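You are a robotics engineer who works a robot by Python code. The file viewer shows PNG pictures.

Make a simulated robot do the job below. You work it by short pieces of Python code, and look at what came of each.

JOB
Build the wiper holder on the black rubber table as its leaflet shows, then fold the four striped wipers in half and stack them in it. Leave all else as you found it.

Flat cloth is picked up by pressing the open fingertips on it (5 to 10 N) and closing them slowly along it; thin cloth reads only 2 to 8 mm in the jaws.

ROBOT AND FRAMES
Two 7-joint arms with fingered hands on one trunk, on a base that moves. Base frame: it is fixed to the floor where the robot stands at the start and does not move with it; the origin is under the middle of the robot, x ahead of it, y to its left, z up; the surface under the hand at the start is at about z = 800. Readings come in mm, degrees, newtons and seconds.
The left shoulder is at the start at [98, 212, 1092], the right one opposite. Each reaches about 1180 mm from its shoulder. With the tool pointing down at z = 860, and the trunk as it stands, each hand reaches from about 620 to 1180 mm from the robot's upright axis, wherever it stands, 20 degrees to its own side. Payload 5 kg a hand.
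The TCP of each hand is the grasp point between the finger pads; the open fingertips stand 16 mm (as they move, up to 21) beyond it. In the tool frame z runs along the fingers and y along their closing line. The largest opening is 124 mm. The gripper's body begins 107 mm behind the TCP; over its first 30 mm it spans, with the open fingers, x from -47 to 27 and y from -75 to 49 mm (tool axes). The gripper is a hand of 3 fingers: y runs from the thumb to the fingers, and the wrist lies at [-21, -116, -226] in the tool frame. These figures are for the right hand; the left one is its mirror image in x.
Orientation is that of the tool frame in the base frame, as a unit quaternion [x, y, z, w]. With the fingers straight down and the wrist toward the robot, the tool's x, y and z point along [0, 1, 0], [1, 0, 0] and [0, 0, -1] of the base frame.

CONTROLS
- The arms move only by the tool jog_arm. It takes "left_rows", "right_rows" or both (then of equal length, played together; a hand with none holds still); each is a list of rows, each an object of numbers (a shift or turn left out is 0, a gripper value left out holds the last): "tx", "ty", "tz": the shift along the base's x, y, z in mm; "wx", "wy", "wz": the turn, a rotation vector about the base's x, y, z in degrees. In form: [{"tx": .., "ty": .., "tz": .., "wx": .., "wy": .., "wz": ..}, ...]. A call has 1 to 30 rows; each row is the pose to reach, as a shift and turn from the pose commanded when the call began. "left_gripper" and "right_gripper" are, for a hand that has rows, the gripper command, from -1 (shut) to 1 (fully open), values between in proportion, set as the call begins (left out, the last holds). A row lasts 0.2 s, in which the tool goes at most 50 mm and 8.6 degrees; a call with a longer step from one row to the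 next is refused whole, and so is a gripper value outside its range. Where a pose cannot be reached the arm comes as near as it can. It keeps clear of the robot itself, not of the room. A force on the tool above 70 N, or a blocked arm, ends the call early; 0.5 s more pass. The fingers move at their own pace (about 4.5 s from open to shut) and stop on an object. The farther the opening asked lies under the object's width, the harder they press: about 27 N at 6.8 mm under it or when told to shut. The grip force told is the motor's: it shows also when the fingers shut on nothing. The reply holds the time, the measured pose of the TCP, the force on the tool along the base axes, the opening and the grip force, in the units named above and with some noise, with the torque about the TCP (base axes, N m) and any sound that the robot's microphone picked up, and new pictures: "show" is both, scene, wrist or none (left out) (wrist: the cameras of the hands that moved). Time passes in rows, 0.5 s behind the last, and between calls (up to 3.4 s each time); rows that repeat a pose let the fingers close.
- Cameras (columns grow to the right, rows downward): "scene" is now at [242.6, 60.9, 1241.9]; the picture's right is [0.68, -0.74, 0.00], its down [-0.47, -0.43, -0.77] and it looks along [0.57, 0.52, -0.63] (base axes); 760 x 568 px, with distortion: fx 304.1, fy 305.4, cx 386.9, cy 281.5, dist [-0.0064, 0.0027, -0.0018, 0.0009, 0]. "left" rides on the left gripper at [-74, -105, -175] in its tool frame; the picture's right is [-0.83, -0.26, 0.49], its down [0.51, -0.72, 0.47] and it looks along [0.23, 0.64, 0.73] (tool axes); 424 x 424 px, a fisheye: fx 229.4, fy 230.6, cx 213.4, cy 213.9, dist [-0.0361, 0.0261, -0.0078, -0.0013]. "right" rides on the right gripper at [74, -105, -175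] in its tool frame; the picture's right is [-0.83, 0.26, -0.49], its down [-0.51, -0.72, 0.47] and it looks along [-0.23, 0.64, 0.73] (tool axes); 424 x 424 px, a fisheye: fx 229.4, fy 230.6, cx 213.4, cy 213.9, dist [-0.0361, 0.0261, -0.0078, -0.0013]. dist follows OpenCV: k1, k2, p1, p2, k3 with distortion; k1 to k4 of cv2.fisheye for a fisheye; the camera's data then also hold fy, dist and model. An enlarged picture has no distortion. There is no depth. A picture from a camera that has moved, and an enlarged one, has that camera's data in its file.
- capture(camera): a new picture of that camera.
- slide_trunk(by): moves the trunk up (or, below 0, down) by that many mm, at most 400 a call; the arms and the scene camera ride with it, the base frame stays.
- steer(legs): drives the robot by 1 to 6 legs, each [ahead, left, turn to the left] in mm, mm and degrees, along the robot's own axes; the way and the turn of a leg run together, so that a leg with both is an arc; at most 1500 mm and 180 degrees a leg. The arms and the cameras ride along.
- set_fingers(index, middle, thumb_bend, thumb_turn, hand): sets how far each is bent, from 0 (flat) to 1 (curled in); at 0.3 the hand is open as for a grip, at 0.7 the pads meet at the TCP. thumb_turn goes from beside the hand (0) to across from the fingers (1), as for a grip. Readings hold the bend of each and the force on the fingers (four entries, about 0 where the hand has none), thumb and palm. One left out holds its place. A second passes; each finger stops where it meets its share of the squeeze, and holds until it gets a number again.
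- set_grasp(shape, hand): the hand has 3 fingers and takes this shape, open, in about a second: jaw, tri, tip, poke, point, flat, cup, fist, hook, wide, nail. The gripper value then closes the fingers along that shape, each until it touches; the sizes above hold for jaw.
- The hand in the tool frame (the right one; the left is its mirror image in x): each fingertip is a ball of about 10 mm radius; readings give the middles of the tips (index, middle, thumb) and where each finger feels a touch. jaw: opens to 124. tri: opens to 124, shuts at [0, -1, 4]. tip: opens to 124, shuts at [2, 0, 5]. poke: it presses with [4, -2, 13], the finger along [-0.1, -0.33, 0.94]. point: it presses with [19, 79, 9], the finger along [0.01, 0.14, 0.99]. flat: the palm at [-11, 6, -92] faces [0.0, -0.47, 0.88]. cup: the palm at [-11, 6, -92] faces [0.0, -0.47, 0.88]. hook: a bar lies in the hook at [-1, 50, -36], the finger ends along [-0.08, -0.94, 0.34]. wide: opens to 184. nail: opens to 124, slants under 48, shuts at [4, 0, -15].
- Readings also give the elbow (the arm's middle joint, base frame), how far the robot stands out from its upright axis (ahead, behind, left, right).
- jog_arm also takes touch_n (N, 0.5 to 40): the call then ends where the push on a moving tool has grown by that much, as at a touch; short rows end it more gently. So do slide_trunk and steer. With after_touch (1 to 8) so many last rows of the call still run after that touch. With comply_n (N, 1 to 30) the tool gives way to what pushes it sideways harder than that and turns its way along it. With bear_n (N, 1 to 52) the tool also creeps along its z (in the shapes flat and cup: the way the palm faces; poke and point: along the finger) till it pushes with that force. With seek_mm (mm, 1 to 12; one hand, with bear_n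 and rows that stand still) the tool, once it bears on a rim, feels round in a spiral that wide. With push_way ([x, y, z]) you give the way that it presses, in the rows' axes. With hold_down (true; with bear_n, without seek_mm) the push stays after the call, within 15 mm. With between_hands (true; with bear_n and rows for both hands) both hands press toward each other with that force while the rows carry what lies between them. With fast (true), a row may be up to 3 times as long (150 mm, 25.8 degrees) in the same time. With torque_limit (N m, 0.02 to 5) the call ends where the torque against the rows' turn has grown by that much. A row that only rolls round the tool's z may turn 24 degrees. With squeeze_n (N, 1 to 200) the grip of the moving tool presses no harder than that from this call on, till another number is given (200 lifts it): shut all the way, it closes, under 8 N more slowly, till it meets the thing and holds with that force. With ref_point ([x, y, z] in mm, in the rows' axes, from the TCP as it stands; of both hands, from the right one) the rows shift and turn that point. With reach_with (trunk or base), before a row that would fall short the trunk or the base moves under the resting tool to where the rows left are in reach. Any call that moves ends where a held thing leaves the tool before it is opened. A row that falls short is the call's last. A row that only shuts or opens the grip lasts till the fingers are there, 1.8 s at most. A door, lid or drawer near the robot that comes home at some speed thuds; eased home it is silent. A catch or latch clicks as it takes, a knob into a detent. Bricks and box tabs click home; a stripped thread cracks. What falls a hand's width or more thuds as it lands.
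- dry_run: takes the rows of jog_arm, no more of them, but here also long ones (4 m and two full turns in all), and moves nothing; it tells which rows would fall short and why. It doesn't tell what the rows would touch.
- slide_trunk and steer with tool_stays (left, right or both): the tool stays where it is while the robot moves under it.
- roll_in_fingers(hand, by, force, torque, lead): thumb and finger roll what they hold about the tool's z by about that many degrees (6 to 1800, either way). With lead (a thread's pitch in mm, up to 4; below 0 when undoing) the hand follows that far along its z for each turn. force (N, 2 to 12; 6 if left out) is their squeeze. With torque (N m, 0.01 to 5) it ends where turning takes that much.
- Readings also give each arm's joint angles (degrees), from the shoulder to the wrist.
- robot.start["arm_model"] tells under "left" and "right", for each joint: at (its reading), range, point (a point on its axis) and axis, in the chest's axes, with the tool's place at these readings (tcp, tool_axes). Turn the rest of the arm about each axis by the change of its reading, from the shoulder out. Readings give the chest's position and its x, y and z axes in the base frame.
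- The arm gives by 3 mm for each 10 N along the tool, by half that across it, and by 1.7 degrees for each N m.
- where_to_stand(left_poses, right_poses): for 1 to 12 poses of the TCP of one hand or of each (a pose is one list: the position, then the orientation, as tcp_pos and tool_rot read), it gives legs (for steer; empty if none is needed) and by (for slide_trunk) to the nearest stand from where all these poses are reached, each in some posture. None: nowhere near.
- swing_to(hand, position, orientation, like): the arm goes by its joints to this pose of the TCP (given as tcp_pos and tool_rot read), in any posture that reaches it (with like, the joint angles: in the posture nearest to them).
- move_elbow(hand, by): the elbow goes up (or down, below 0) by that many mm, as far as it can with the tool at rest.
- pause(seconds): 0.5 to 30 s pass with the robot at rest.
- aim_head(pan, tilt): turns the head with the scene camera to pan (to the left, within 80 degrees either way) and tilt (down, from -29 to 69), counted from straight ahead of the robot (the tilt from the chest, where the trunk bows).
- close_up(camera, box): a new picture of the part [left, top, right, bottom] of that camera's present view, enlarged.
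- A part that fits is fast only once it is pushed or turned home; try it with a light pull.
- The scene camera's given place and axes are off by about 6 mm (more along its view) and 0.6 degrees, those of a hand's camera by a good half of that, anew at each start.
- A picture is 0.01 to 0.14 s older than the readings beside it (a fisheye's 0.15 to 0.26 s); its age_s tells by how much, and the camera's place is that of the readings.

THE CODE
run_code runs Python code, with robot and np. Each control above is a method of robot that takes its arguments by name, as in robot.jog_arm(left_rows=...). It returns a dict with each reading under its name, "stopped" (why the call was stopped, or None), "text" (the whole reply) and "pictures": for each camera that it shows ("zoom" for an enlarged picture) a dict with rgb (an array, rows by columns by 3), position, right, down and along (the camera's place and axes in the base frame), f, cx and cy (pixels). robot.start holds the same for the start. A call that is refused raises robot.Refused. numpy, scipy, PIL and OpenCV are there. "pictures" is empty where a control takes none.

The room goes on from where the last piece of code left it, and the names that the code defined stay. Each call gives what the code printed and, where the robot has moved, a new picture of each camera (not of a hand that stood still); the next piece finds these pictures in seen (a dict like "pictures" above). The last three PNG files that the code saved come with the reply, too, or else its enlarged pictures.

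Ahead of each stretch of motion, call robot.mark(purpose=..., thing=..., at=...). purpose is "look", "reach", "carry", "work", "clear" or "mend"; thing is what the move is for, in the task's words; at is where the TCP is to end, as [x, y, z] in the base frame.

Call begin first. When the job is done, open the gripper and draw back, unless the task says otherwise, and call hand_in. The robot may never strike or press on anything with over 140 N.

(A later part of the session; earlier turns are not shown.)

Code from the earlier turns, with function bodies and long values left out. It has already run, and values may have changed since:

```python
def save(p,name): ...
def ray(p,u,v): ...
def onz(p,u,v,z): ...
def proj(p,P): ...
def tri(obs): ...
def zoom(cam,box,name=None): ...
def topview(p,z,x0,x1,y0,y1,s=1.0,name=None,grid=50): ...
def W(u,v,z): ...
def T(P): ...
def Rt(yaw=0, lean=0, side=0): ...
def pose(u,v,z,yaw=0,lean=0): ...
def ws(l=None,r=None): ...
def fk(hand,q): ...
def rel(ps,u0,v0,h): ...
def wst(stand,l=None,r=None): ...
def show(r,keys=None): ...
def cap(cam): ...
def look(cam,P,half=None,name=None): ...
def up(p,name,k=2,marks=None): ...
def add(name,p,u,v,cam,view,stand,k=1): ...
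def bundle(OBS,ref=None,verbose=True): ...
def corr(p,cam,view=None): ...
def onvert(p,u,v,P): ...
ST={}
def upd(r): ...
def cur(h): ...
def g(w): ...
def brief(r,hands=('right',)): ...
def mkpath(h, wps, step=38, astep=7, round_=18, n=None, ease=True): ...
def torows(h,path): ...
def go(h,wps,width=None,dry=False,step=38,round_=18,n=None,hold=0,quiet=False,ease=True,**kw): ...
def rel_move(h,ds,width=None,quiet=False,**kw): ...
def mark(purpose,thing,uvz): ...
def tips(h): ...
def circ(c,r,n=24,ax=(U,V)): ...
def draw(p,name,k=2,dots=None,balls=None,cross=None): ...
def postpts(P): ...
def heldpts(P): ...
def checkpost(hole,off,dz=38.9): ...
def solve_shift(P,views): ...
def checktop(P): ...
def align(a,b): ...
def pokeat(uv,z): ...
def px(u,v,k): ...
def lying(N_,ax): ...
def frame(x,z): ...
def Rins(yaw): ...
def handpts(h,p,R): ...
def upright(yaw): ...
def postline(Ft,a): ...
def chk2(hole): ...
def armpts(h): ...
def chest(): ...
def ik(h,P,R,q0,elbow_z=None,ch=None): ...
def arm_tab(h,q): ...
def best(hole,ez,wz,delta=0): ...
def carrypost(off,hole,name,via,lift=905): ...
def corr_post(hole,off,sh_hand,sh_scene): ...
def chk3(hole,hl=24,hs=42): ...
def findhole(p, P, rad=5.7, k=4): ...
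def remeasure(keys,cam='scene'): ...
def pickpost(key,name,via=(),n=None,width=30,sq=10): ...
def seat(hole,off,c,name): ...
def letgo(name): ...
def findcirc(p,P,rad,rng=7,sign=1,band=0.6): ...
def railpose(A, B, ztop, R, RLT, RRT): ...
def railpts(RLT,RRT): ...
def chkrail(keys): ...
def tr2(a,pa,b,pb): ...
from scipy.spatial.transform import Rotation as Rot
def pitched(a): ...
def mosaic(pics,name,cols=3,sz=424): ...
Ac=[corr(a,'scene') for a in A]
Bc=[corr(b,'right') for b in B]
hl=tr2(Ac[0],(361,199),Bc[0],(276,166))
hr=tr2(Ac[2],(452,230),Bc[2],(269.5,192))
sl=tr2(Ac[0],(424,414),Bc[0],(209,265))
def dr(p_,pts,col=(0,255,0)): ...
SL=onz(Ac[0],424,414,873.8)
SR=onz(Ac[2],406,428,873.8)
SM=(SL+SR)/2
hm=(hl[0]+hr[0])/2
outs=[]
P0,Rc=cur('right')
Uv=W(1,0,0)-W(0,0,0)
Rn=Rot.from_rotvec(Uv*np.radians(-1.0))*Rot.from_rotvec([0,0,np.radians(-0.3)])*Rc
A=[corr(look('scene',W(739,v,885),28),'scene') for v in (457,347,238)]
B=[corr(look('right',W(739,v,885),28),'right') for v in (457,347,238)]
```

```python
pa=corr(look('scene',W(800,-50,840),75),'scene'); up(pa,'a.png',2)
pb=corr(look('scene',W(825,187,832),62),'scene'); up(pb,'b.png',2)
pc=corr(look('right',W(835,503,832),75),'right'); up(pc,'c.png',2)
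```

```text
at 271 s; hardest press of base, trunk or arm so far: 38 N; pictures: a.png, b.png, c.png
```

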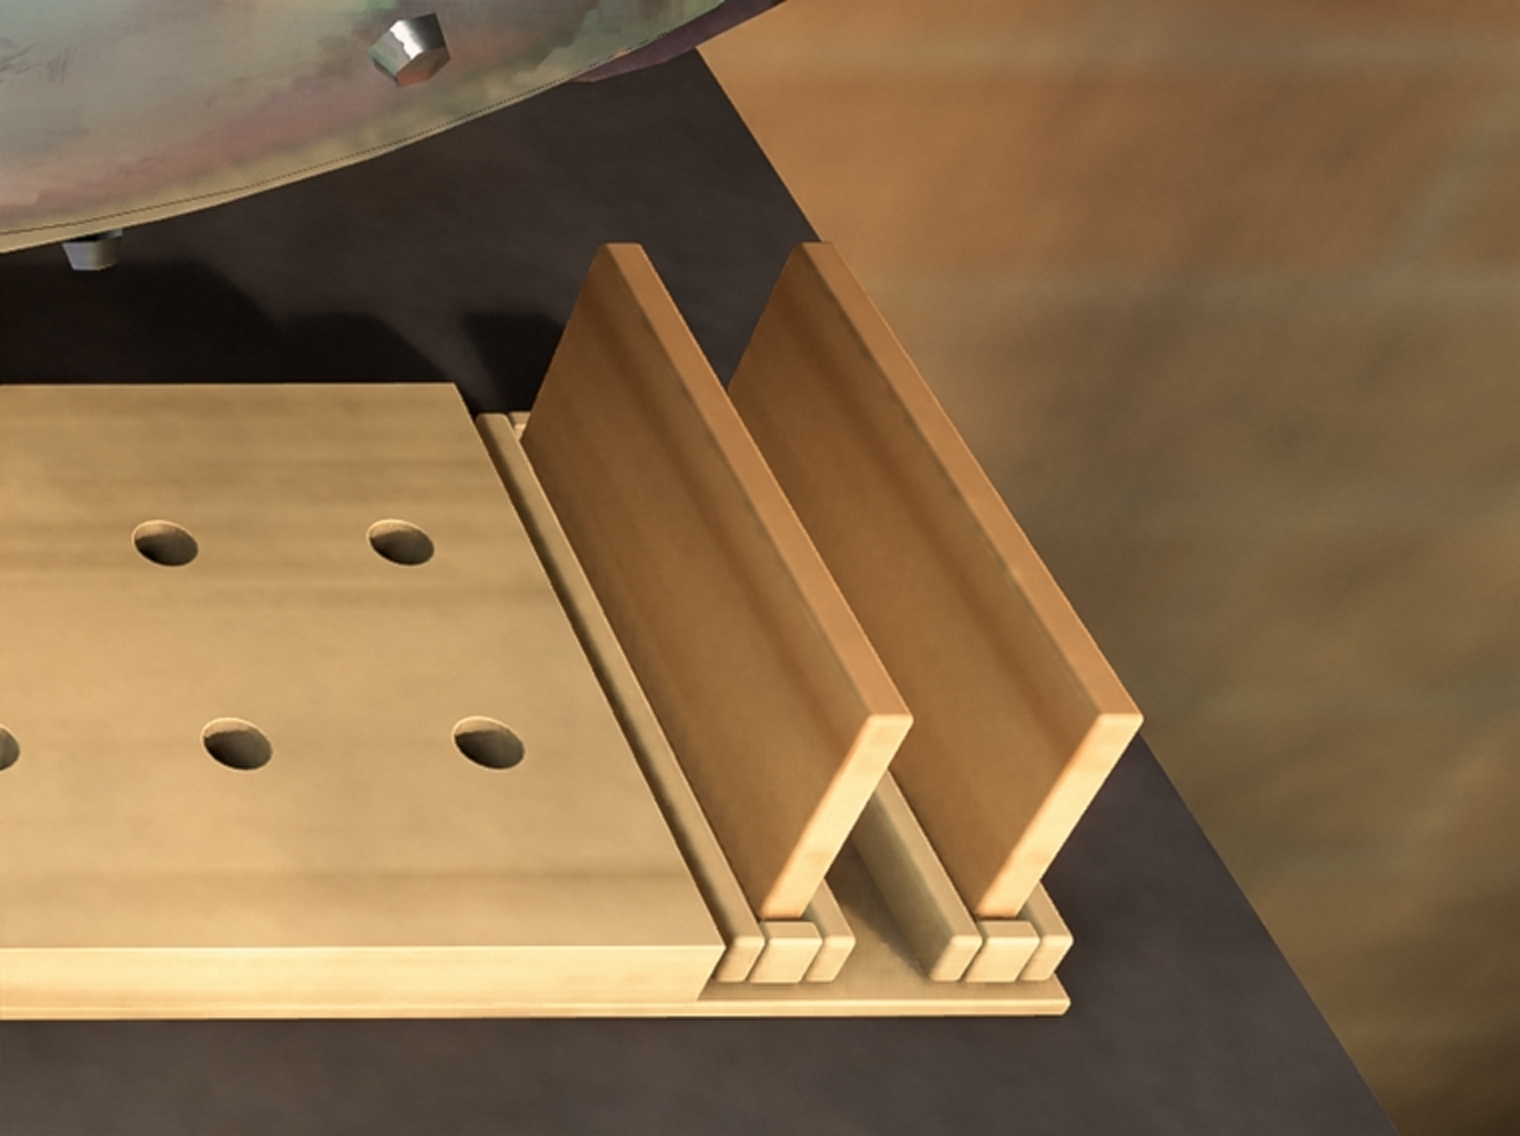

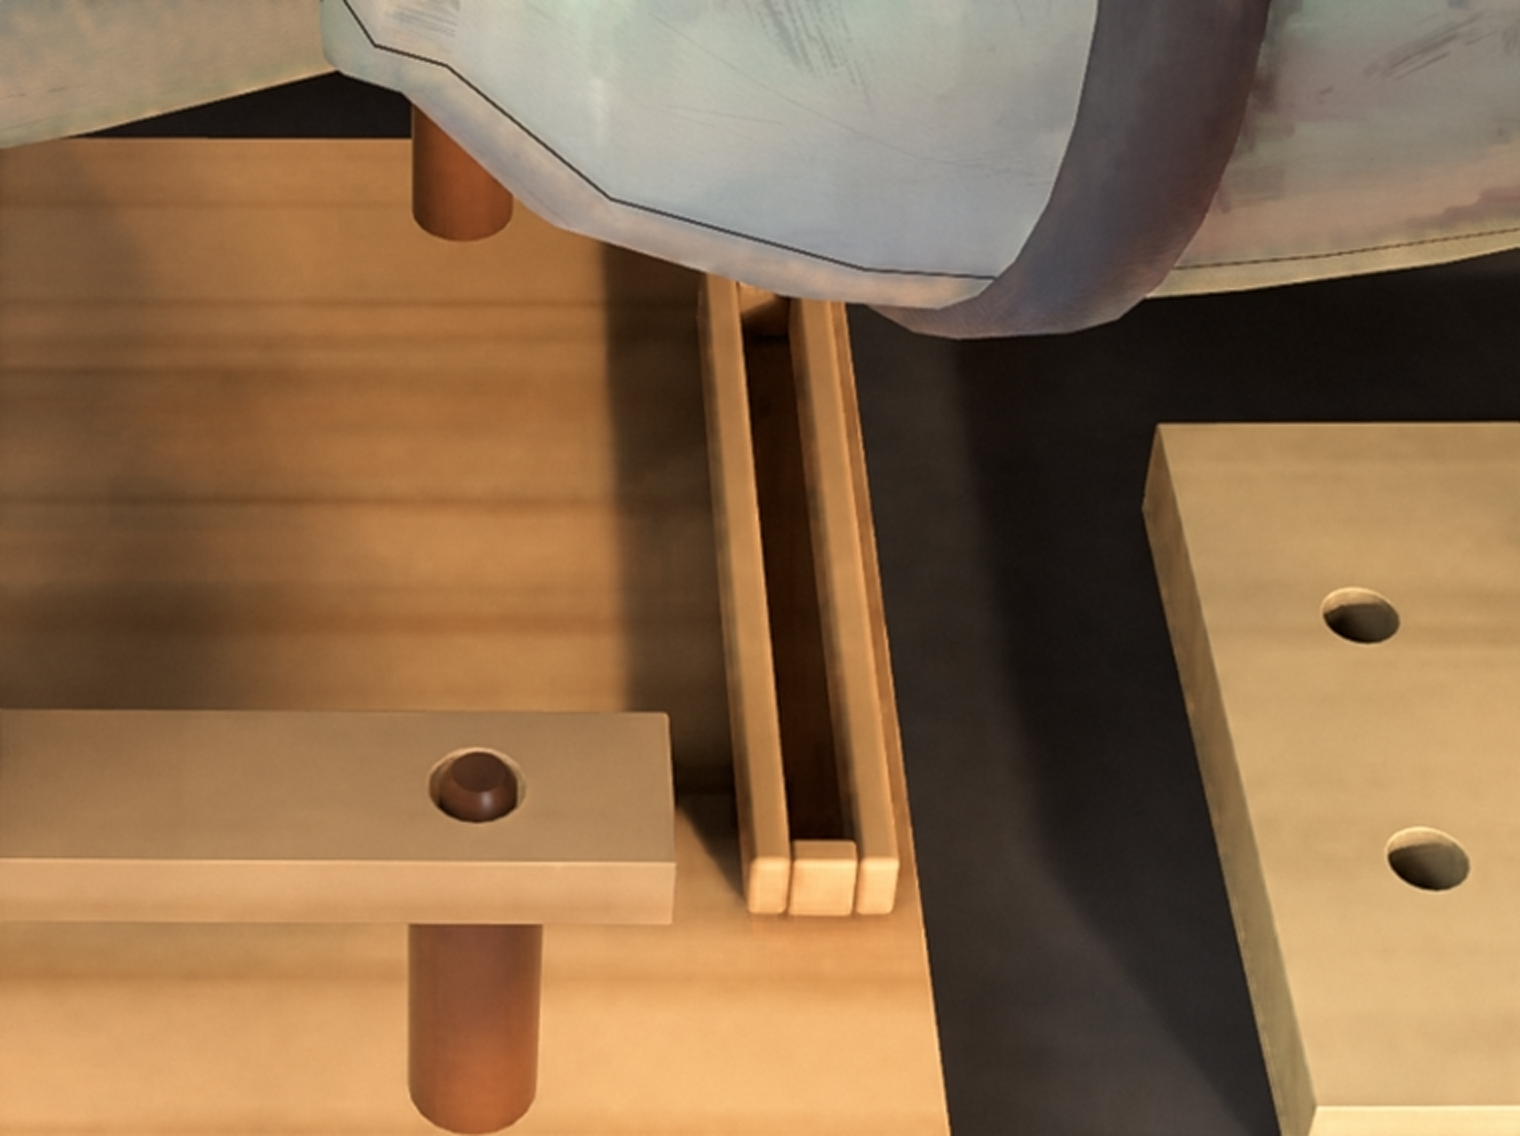

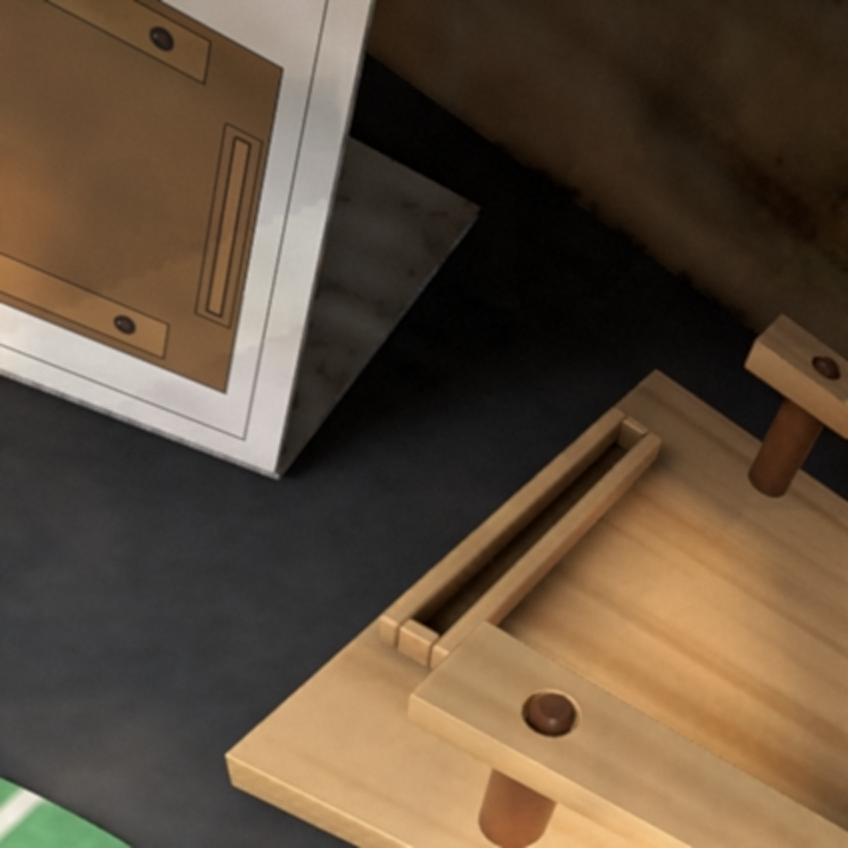

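```python
def O(p_,x,y,z,k=2): return T(onz(p_,*px(x,y,k),z))
for nm,(x,y) in dict(p1NL=(868,715),p1NR=(911,715),p1FL=(606,244),p1FR=(640,244),p2NL=(1100,714),p2NR=(1141,714),p2FL=(800,242),p2FR=(831,242)).items(): print(nm,O(pa,x,y,867.6))
print('rack slot tops',O(pa,762,921,820),O(pa,816,921,820),O(pa,762,937,820),'bottom',O(pa,750,982,808),O(pa,803,982,808), O(pa,1068,1015,802), O(pa,1070,998,808))
for nm,(x,y) in dict(NLi=(790,841),NRi=(853,841),NLo=(751,858),NRo=(897,858),FLi=(738,287),FRi=(788,297)).items(): print(nm,O(pb,x,y,835.8))
print('slot bottom',O(pb,748,914,823.8),O(pb,894,914,823.8),O(pb,790,336,823.8), 'pin FR',O(pb,477,785,885.6))
for nm,(x,y) in dict(NLi=(410,618),NRi=(440,634),FLi=(625,418),FRi=(646,431)).items(): print(nm,O(pc,x,y,835.8))
print('pin FL',O(pc,551,713,885.6),'BL',O(pc,826,368,885.6), 'leaflet',O(pc,278,478,802))
```

```text
p1NL [746.9 -28.7 867.6]
p1NR [746.9 -35.6 867.6]
p1FL [864.  -28.9 867.6]
p1FR [864.  -35.3 867.6]
p2NL [747.1 -65.9 867.6]
p2NR [747.1 -72.5 867.6]
p2FL [864.5 -65.6 867.6]
p2FR [864.5 -71.5 867.6]
rack slot tops [742.6 -26.7 820. ] [742.6 -35.9 820. ] [739.3 -25.4 820. ] bottom [738.9 -27.4 808. ] [738.9 -36.4 808. ] [736.4 -83.  802. ] [735.6 -80.5 808. ]
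NLi [771.4 192.5 835.8]
NRi [771.4 183.5 835.8]
NLo [768.3 198.3 835.8]
NRo [768.2 177.6 835.8]
FLi [892.8 191.5 835.8]
FRi [890.2 183.4 835.8]
slot bottom [768.  198.  823.8] [768.  177.  823.8] [894.  181.9 823.8] pin FR [737.6 238.4 885.6]
NLi [773.6 510.9 835.8]
NRi [773.9 502.3 835.8]
FLi [896.5 509.9 835.8]
FRi [897.  501.4 835.8]
pin FL [739.3 458.1 885.6] BL [926.  456.6 885.6] leaflet [816. 581. 802.]
at 271 s; hardest press of base, trunk or arm so far: 38 N; pictures: none, as the robot has not moved
```

```python
Rp=Rt(90,2.5)
wps=[((742,354,925),None),((803,-10,925),Rt(85,2.5)),((803,-30.5,905),Rp),((803,-30.5,888),Rp)]
go('right',wps,dry=True)
q0=ST['right_joint angles']
for P,R_ in [((803,-30.5,862),Rp),((830,188,880),Rp),((832,506,880),Rp)]:
    for ez in (1050,1150):
        try:
            o=ik('right',W(*P),R_,q0,elbow_z=ez); print(P,ez,o if not isinstance(o,tuple) else [np.round(x,0) if hasattr(x,'shape') else x for x in o])
        except Exception as e: print(e)
print([ (j['range']) for j in robot.start['arm_model']['right']['joints']] if 'joints' in robot.start['arm_model']['right'] else robot.start['arm_model']['right'])
```

```text
17 every row is in reach
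right fingertips at the last pose, as now bent (base frame): [[783.0, 133.0, 884.0], [807.0, 137.0, 884.0], [799.0, 94.0, 883.0]]
(803, -30.5, 862) 1050 [array([108.,  68., -71., 107., 117., -71., -57.]), np.float64(0.0), array([[ 250.,  119., 1101.],
       [ 250.,   35., 1101.],
       [ 301.,  -98., 1085.],
       [ 453., -396., 1050.],
       [ 587., -338., 1058.],
       [ 824., -156., 1082.],
       [ 824., -121., 1040.]])]
(803, -30.5, 862) 1150 [array([ 142.,   67., -113.,  107.,  130.,  -60.,  -65.]), np.float64(0.0), array([[ 250.,  119., 1101.],
       [ 250.,   35., 1101.],
       [ 302.,  -97., 1117.],
       [ 457., -395., 1150.],
       [ 590., -337., 1130.],
       [ 824., -156., 1082.],
       [ 824., -121., 1040.]])]
(830, 188, 880) 1050 [array([116.,  48., -78., 108., 107., -63., -35.]), np.float64(0.0), array([[ 250.,  119., 1101.],
       [ 250.,   35., 1101.],
       [ 345.,  -71., 1085.],
       [ 594., -295., 1050.],
       [ 698., -193., 1064.],
       [ 851.,   63., 1100.],
       [ 851.,   98., 1058.]])]
(830, 188, 880) 1150 [array([ 135.,   48., -102.,  108.,  119.,  -51.,  -41.]), np.float64(0.0), array([[ 250.,  119., 1101.],
       [ 250.,   35., 1101.],
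       [ 345.,  -71., 1117.],
       [ 594., -295., 1150.],
       [ 698., -193., 1136.],
       [ 851.,   63., 1100.],
       [ 851.,   98., 1058.]])]
(832, 506, 880) 1050 [array([119.,  13., -81.,  91.,  93., -59., -15.]), np.float64(0.0), array([[ 250.,  119., 1101.],
       [ 250.,   35., 1101.],
       [ 389.,    3., 1084.],
       [ 721.,  -39., 1050.],
       [ 787.,   90., 1063.],
       [ 853.,  381., 1100.],
       [ 853.,  416., 1058.]])]
(832, 506, 880) 1150 [array([132.,  13., -98.,  91., 108., -45., -18.]), np.float64(0.0), array([[ 250.,  119., 1101.],
       [ 250.,   35., 1101.],
       [ 389.,    3., 1117.],
       [ 721.,  -39., 1150.],
       [ 787.,   90., 1137.],
       [ 853.,  381., 1100.],
       [ 853.,  416., 1058.]])]
{'at': [141.69, 30.07, -83.61, 126.64, 72.75, -97.28, 94.33], 'range': [[-66.0, 170.0], [-23.0, 147.0], [-147.0, 147.0], [2.0, 144.0], [-164.0, 164.0], [-115.0, 115.0], [-172.0, 172.0]], 'point': [[20.0, -128.0, 0.0], [20.0, -211.7, 0.0], [97.0, -283.6, 97.5], [284.6, -420.6, 341.4], [284.7, -276.8, 365.6], [241.9, 20.2, 354.7], [294.4, 20.1, 338.4]], 'axis': [[0.0, -1.0, 0.0], [0.7847, 0.0, -0.6199], [0.5365, -0.5011, 0.679], [-0.8144, -0.0963, 0.5723], [-0.1425, 0.9891, -0.0363], [0.2958, 0.0776, 0.9521], [0.955, -0.0014, -0.2966]], 'slides': [False, False, False, False, False, False, False], 'tcp': [467.6, 41.1, 239.3], 'tool_axes': [[0.0007, 1.0, -0.0024], [0.8116, 0.0008, 0.5842], [0.5842, -0.0023, -0.8116]]}
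at 271 s; hardest press of base, trunk or arm so far: 38 N; pictures: scene
```

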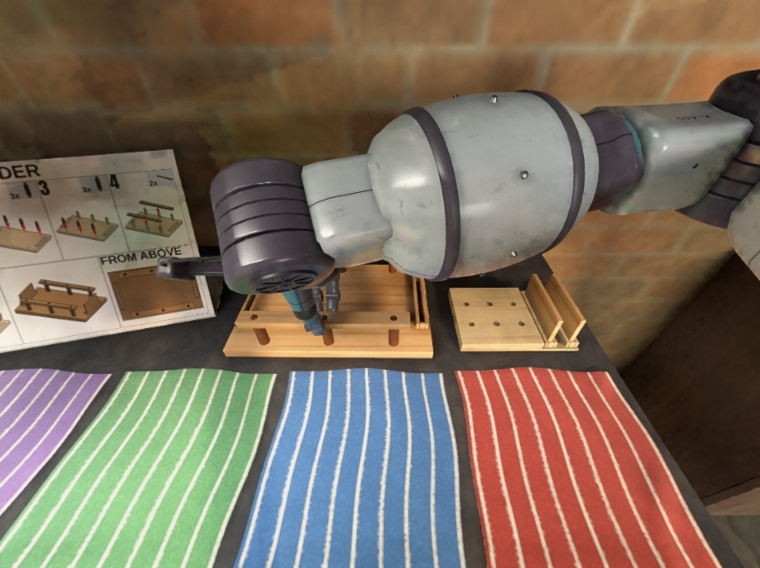

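```python
mark('clear','front rail',(742,354,915))
r=rel_move('right',[(0,0,0.5),(0,0,1.5),(0,0,8),(0,-2,22)],width=34,quiet=True)
mark('reach','end panel',(803,-30.5,886))
wps=[((748,320,930),None),((803,-10,925),Rt(85,2.5)),((803,-30.5,905),Rp),((803,-30.5,886),Rp)]
r=go('right',wps,width=17)
print([np.round(x) for x in armpts('right')[[3,5]]])
p=corr(look('scene',W(803,-40,870),50),'scene'); q=corr(look('right',W(803,-40,870),75),'right')
N1=[W(u,v,867.6) for u in np.linspace(746.9,864,30) for v in (-28.7,-35.5,-65.7,-72.3)]
draw(p,'a.png',1,N1,balls=tips('right')); draw(q,'b.png',2,N1,balls=tips('right'))
```

```text
t 276.7 stopped: None
  right uvz [802.6 -30.2 885.2] rot [ 2.1 -2.1 90. ] F [ 0.5 -0.2  0.2] Tq [-0.02, 0.06, 0.05] w 18.5 gf 0.1 tips [[7.9, 17.6, 4.8], [-15.6, 18.3, 5.2], [-0.1, -19.7, 3.6]] ff [0.1, 0.0, 0.0, 0.0, 0.0, 0.0] q [119.9, 68.9, -83.0, 107.1, 121.4, -69.0, -57.7]
  > right joints allow a turn about the tool's z of: [200.0, -140.0]
  > hardest press of base, trunk or arm so far: 38 N
  > stops so far: 1
[array([ 454., -399., 1088.]), array([ 824., -156., 1105.])]
at 277 s; hardest press of base, trunk or arm so far: 38 N; pictures: scene, right, a.png, b.png
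```

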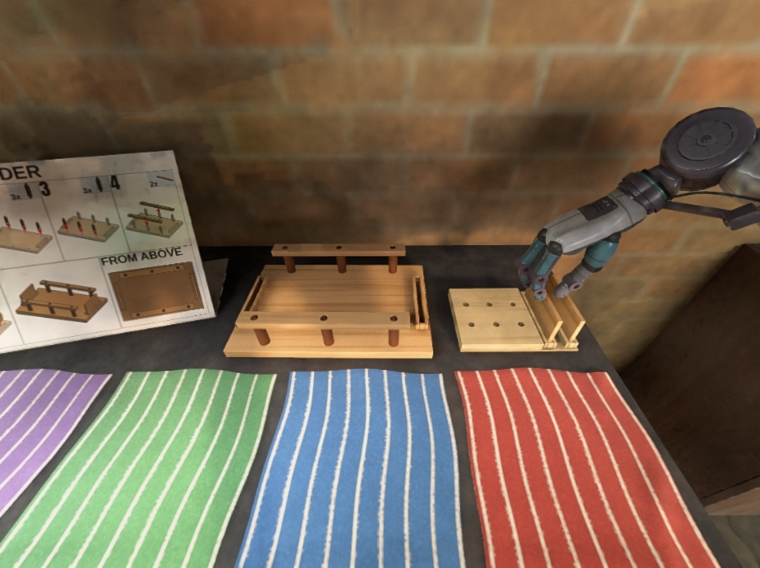

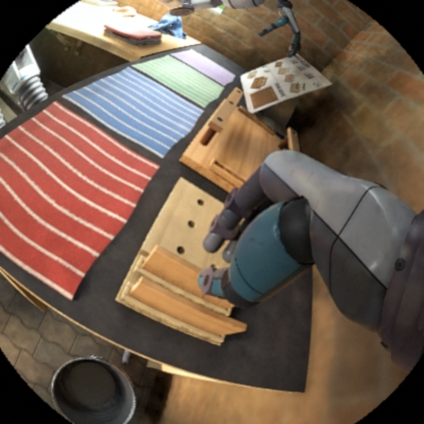

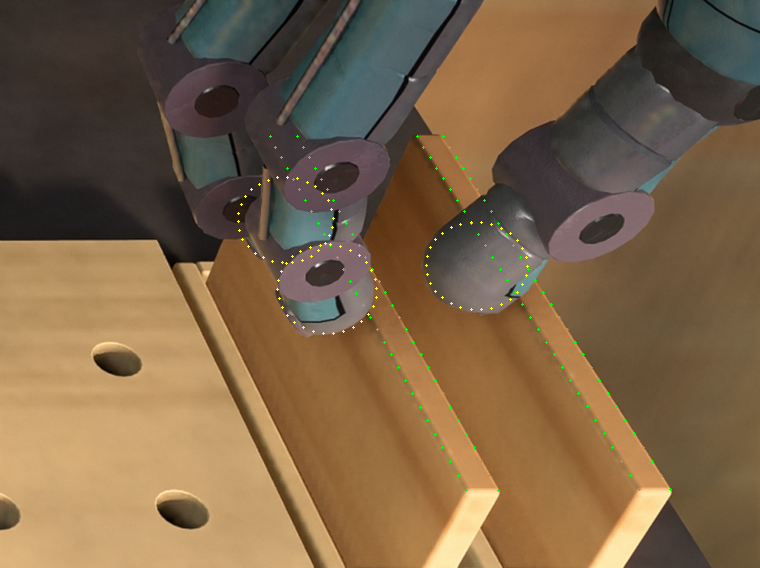

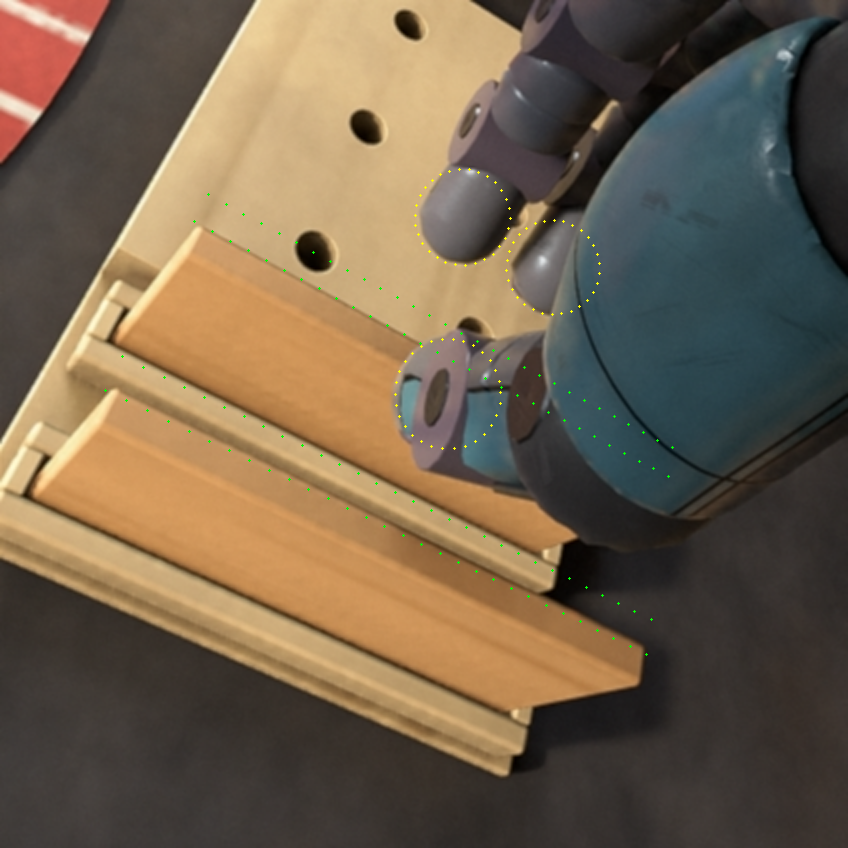

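```python
for pa_,pb_ in [((467,489),(203,228)),((639,488),(116,390)),((417,135),(644,647)),((116,358),(367,127)),((182,509),(316,251))]:
    o=tr2(p,pa_,q,px(*pb_,2)); print(T(o[0]),round(o[1][0],2))
print('hand cam holes at 822',O(q,316,251,822),O(q,367,127,822),O(q,409,25,822))
print('scene holes at 822',T(onz(p,182,509,822)),T(onz(p,116,358,822)))
print(T(np.array(p['position'])),T(np.array(q['position'])))
```

```text
[750.3 -32.7 862.9] 0.77
[749.8 -69.4 863.7] 0.88
[867.5 -69.1 863.6] 1.16
[784.   25.6 855.4] 11.29
[784.1   4.3 816.4] 1.09
hand cam holes at 822 [781.9   0.1 822. ] [781.6  43.2 822. ] [781.4  86.2 822. ]
scene holes at 822 [780.6   7.6 822. ] [830.7   7.9 822. ]
[ 420.2  248.6 1242.9] [ 729.6 -144.9 1055.6]
at 277 s; hardest press of base, trunk or arm so far: 38 N; pictures: none, as the robot has not moved
```

```python
mark('reach','end panel',(806.5,-34.5,858))
r=go('right',[((806.5,-34.5,876),Rp),((806.5,-34.5,857.5),Rp)],step=5,round_=3,touch_n=3)
print(r.get('right_touch'))
p=corr(look('scene',W(803,-40,860),40),'scene'); q=corr(look('right',W(803,-40,860),75),'right')
draw(p,'a.png',1,None,balls=tips('right')); draw(q,'b.png',2,None,balls=tips('right'))
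```

```text
t 278.7 stopped: None
  right uvz [806.3 -34.7 858.4] rot [ 2. -2. 90.] F [ 0.  -0.3  0. ] Tq [0.03, 0.02, 0.02] w 18.5 gf 0.0 tips [[7.9, 17.6, 4.8], [-15.6, 18.3, 5.2], [-0.1, -19.7, 3.6]] ff [0.0, 0.0, 0.1, 0.0, 0.0, 0.1] q [119.8, 68.8, -85.8, 106.3, 121.1, -67.0, -59.9]
  > right joints allow a turn about the tool's z of: [200.0, -140.0]
  > hardest press of base, trunk or arm so far: 38 N
  > stops so far: 1
None
at 279 s; hardest press of base, trunk or arm so far: 38 N; pictures: scene, right, a.png, b.png
```

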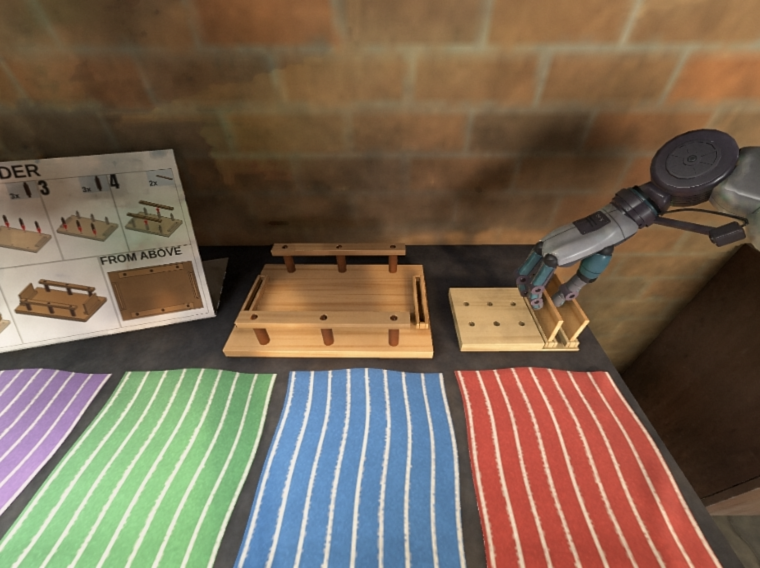

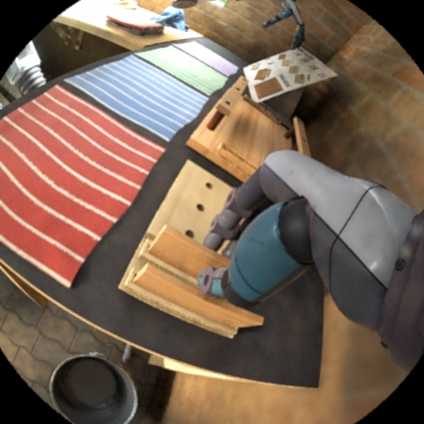

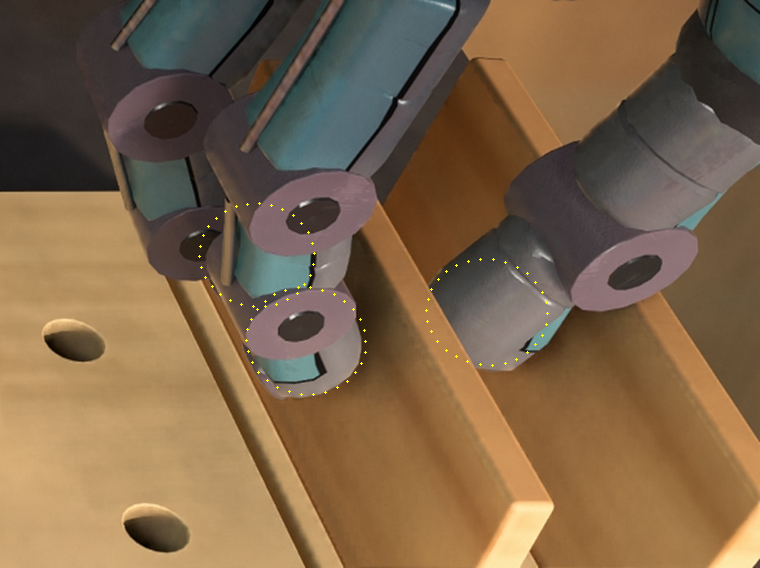

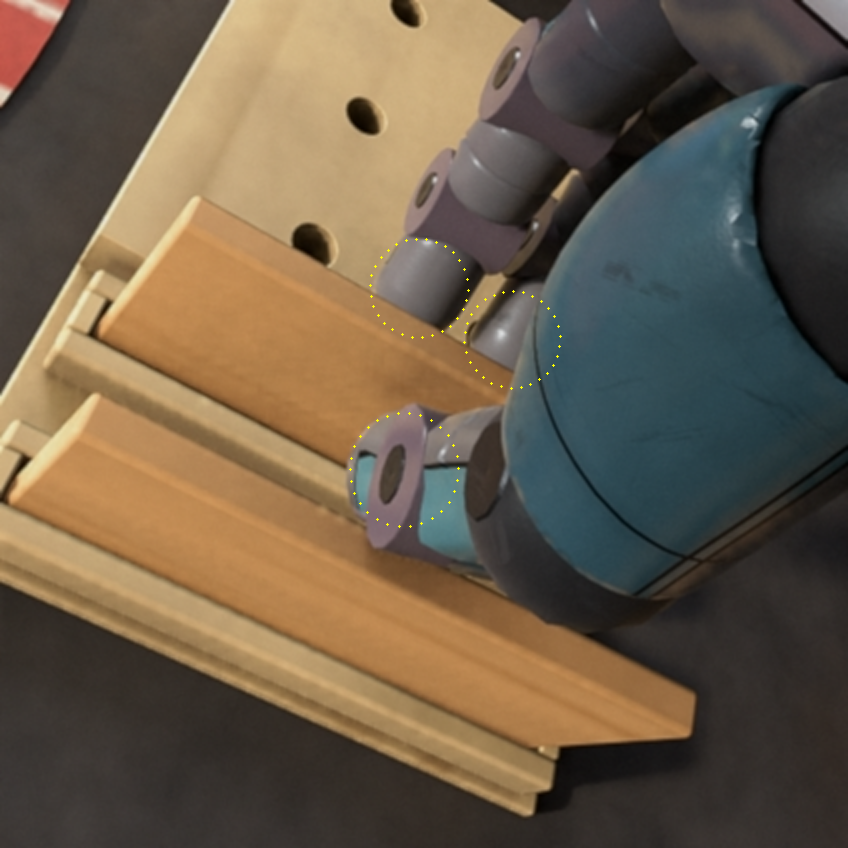

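```python
r=rel_move('right',[(0,-0.5,0),(0,-1,0),(0,-1,0)],width=0,squeeze_n=12)
print(r.get('right_touch'))
mark('carry','end panel',(806.5,-35.5,890))
r=rel_move('right',[(0,0,2),(0,0,6),(0,0,12),(0,0,20),(0,0,30)],touch_n=8)
print(r.get('right_touch'))
p=corr(look('scene',W(803,-36,860),70),'scene'); q=corr(look('right',W(803,-36,860),75),'right')
draw(p,'a.png',2,None,balls=tips('right')); draw(q,'b.png',2,None,balls=tips('right'))
```

```text
t 280.5 stopped: None
  right uvz [806.6 -35.2 858.6] rot [ 2.  -2.2 90. ] F [0.3 0.3 0. ] Tq [0.11, 0.02, 0.07] w 3.0 gf 12.0 tips [[8.4, 10.3, 4.5], [-15.9, 9.7, 5.1], [-0.3, -14.0, 3.1]] ff [6.5, 6.3, 0.0, 0.0, 12.0, 0.0] q [119.7, 68.9, -85.7, 106.2, 121.2, -67.0, -60.1]
  > right joints allow a turn about the tool's z of: [200.0, -140.0]
  > hardest press of base, trunk or arm so far: 38 N
  > stops so far: 1
[[7.3, 3.3, 5.2], [-16.0, 2.9, 4.6], [-0.7, -5.9, 3.6]]
t 282.4 stopped: None
  right uvz [807.  -36.  888.4] rot [ 1.9 -2.1 89.9] F [ 0.5 -0.3  0.1] Tq [-0.02, 0.05, 0.05] w 2.6 gf 12.1 tips [[8.4, 10.3, 4.5], [-15.9, 9.4, 4.9], [-0.3, -14.0, 3.1]] ff [7.1, 5.2, 0.0, 0.0, 12.3, 0.0] q [121.2, 68.9, -83.8, 106.2, 121.9, -69.5, -58.3]
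  > right joints allow a turn about the tool's z of: [200.0, -130.0]
  > hardest press of base, trunk or arm so far: 38 N
  > stops so far: 1
[[7.8, 3.3, 5.1], [-14.9, 2.2, 5.3], [-0.9, -5.8, 3.9]]
at 282 s; hardest press of base, trunk or arm so far: 38 N; pictures: scene, right, a.png, b.png
```

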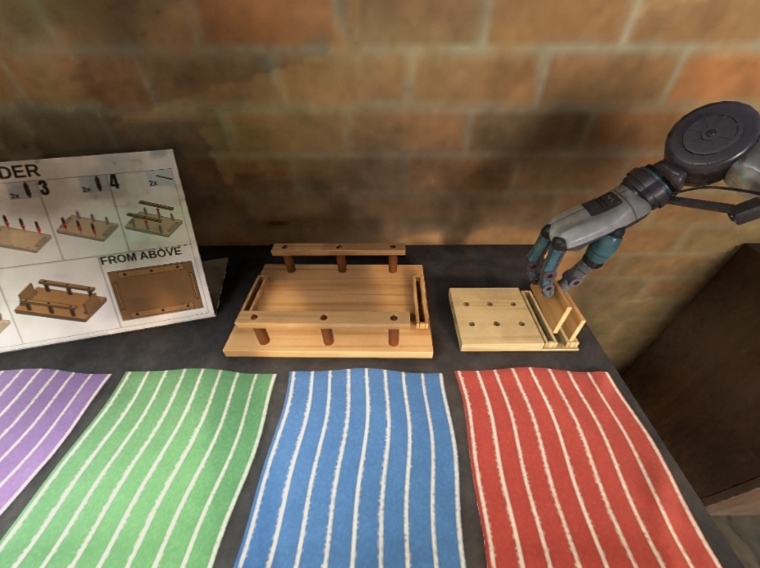

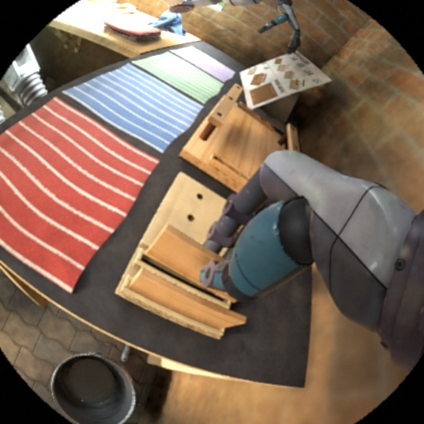

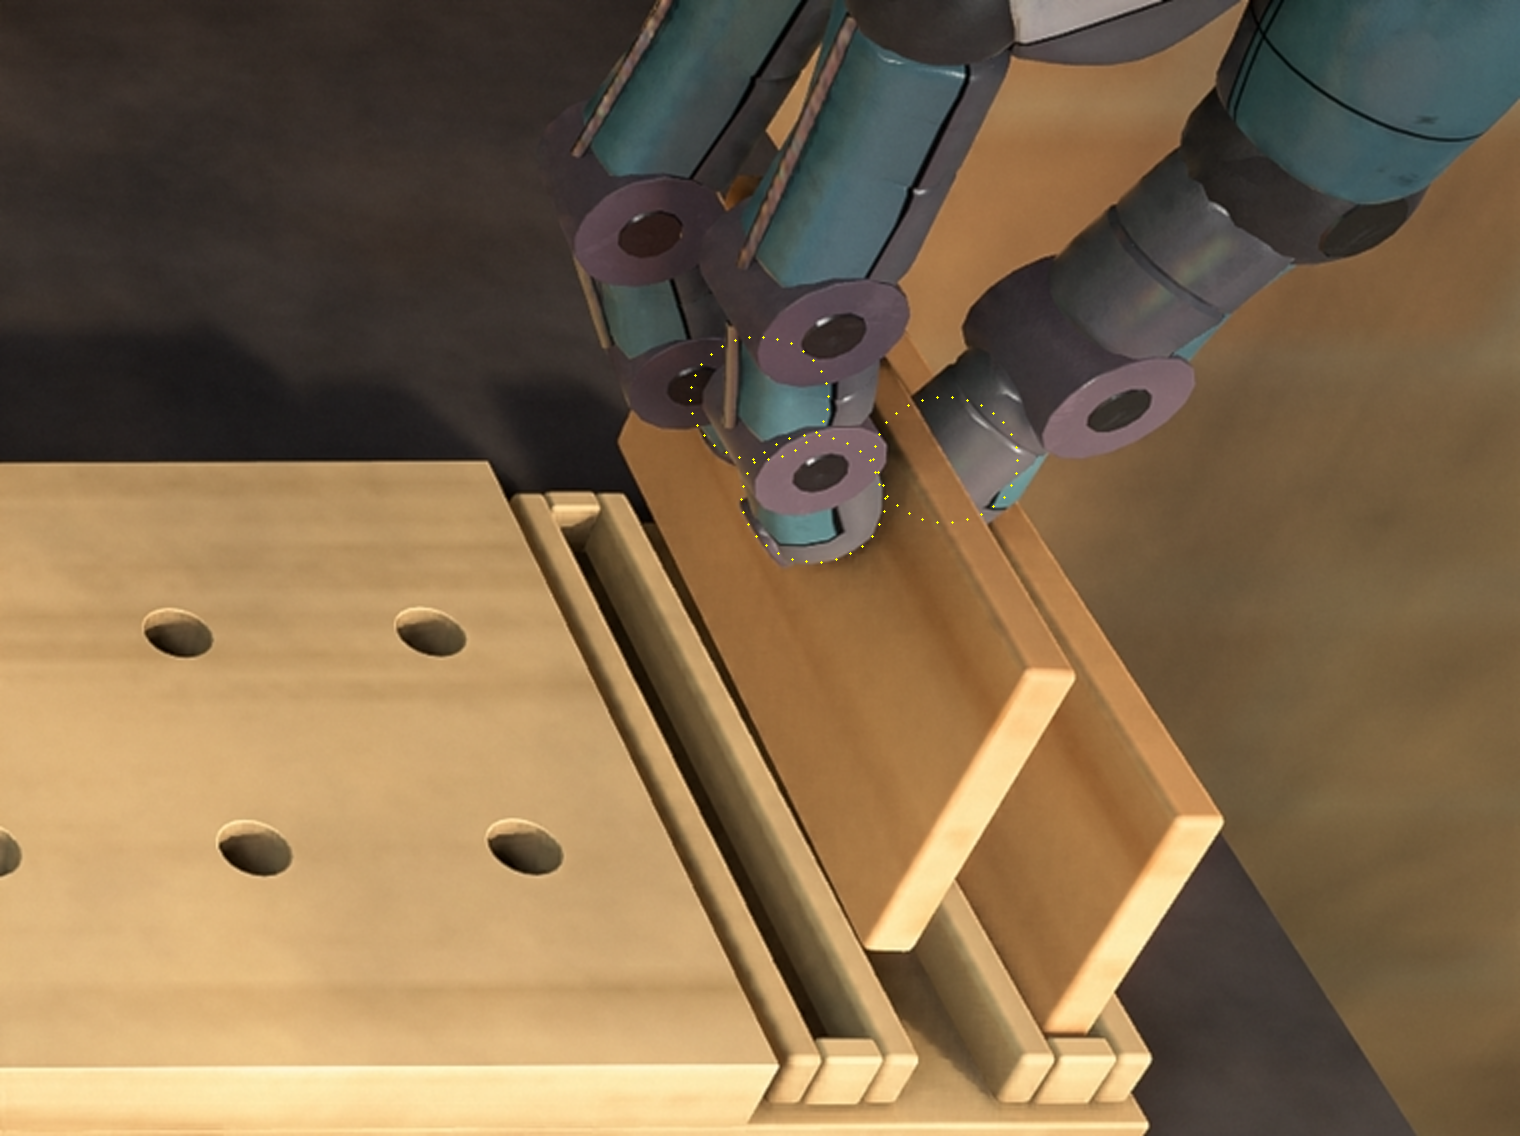

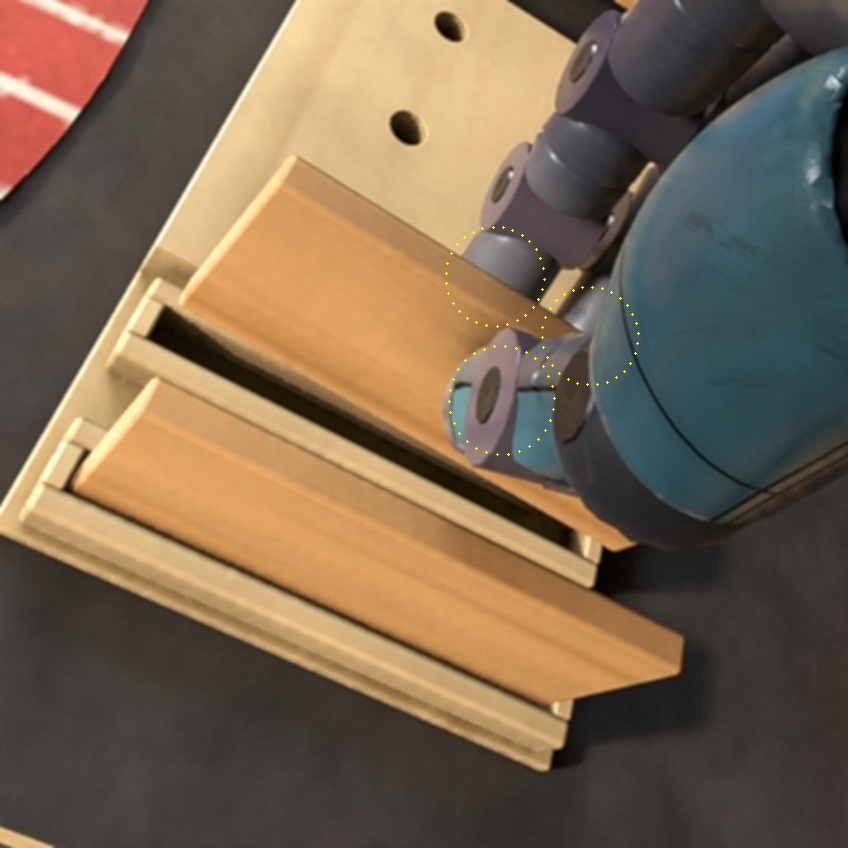

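```python
for pa_,pb_ in [((1029,669),(296,156)),((1074,670),(284,184)),((910,950),(180,303))]:
    o=tr2(p,px(*pa_,2),q,px(*pb_,2)); print(T(o[0]),round(o[1][0],2))
mark('carry','end panel',(830,189.5,902))
r=go('right',[((808,-30,915),Rp),((830,189.5,916),Rp),((830,189.5,902),Rp)],step=30)
p=corr(look('scene',W(825,188,850),62),'scene'); q=corr(look('right',W(830,188,850),75),'right')
draw(p,'a.png',2,None,balls=tips('right')); draw(q,'b.png',3,None,balls=tips('right'))
```

```text
[750.2 -33.  896.5] 0.32
[750.4 -39.6 896.3] 0.52
[748.8 -37.9 834.9] 0.49
t 285.1 stopped: None
  right uvz [829.6 190.4 902.1] rot [ 1.9 -1.9 89.9] F [ 0.2 -0.1 -0.2] Tq [-0.01, 0.02, 0.03] w 2.6 gf 11.9 tips [[8.4, 10.3, 4.5], [-15.9, 9.4, 4.9], [-0.3, -14.0, 3.1]] ff [7.2, 5.2, 0.0, 0.0, 12.2, 0.0] q [124.9, 47.9, -86.6, 107.7, 112.5, -59.6, -35.9]
  > right joints allow a turn about the tool's z of: [180.0, -150.0]
  > hardest press of base, trunk or arm so far: 38 N
  > stops so far: 1
at 285 s; hardest press of base, trunk or arm so far: 38 N; pictures: scene, right, a.png, b.png
```

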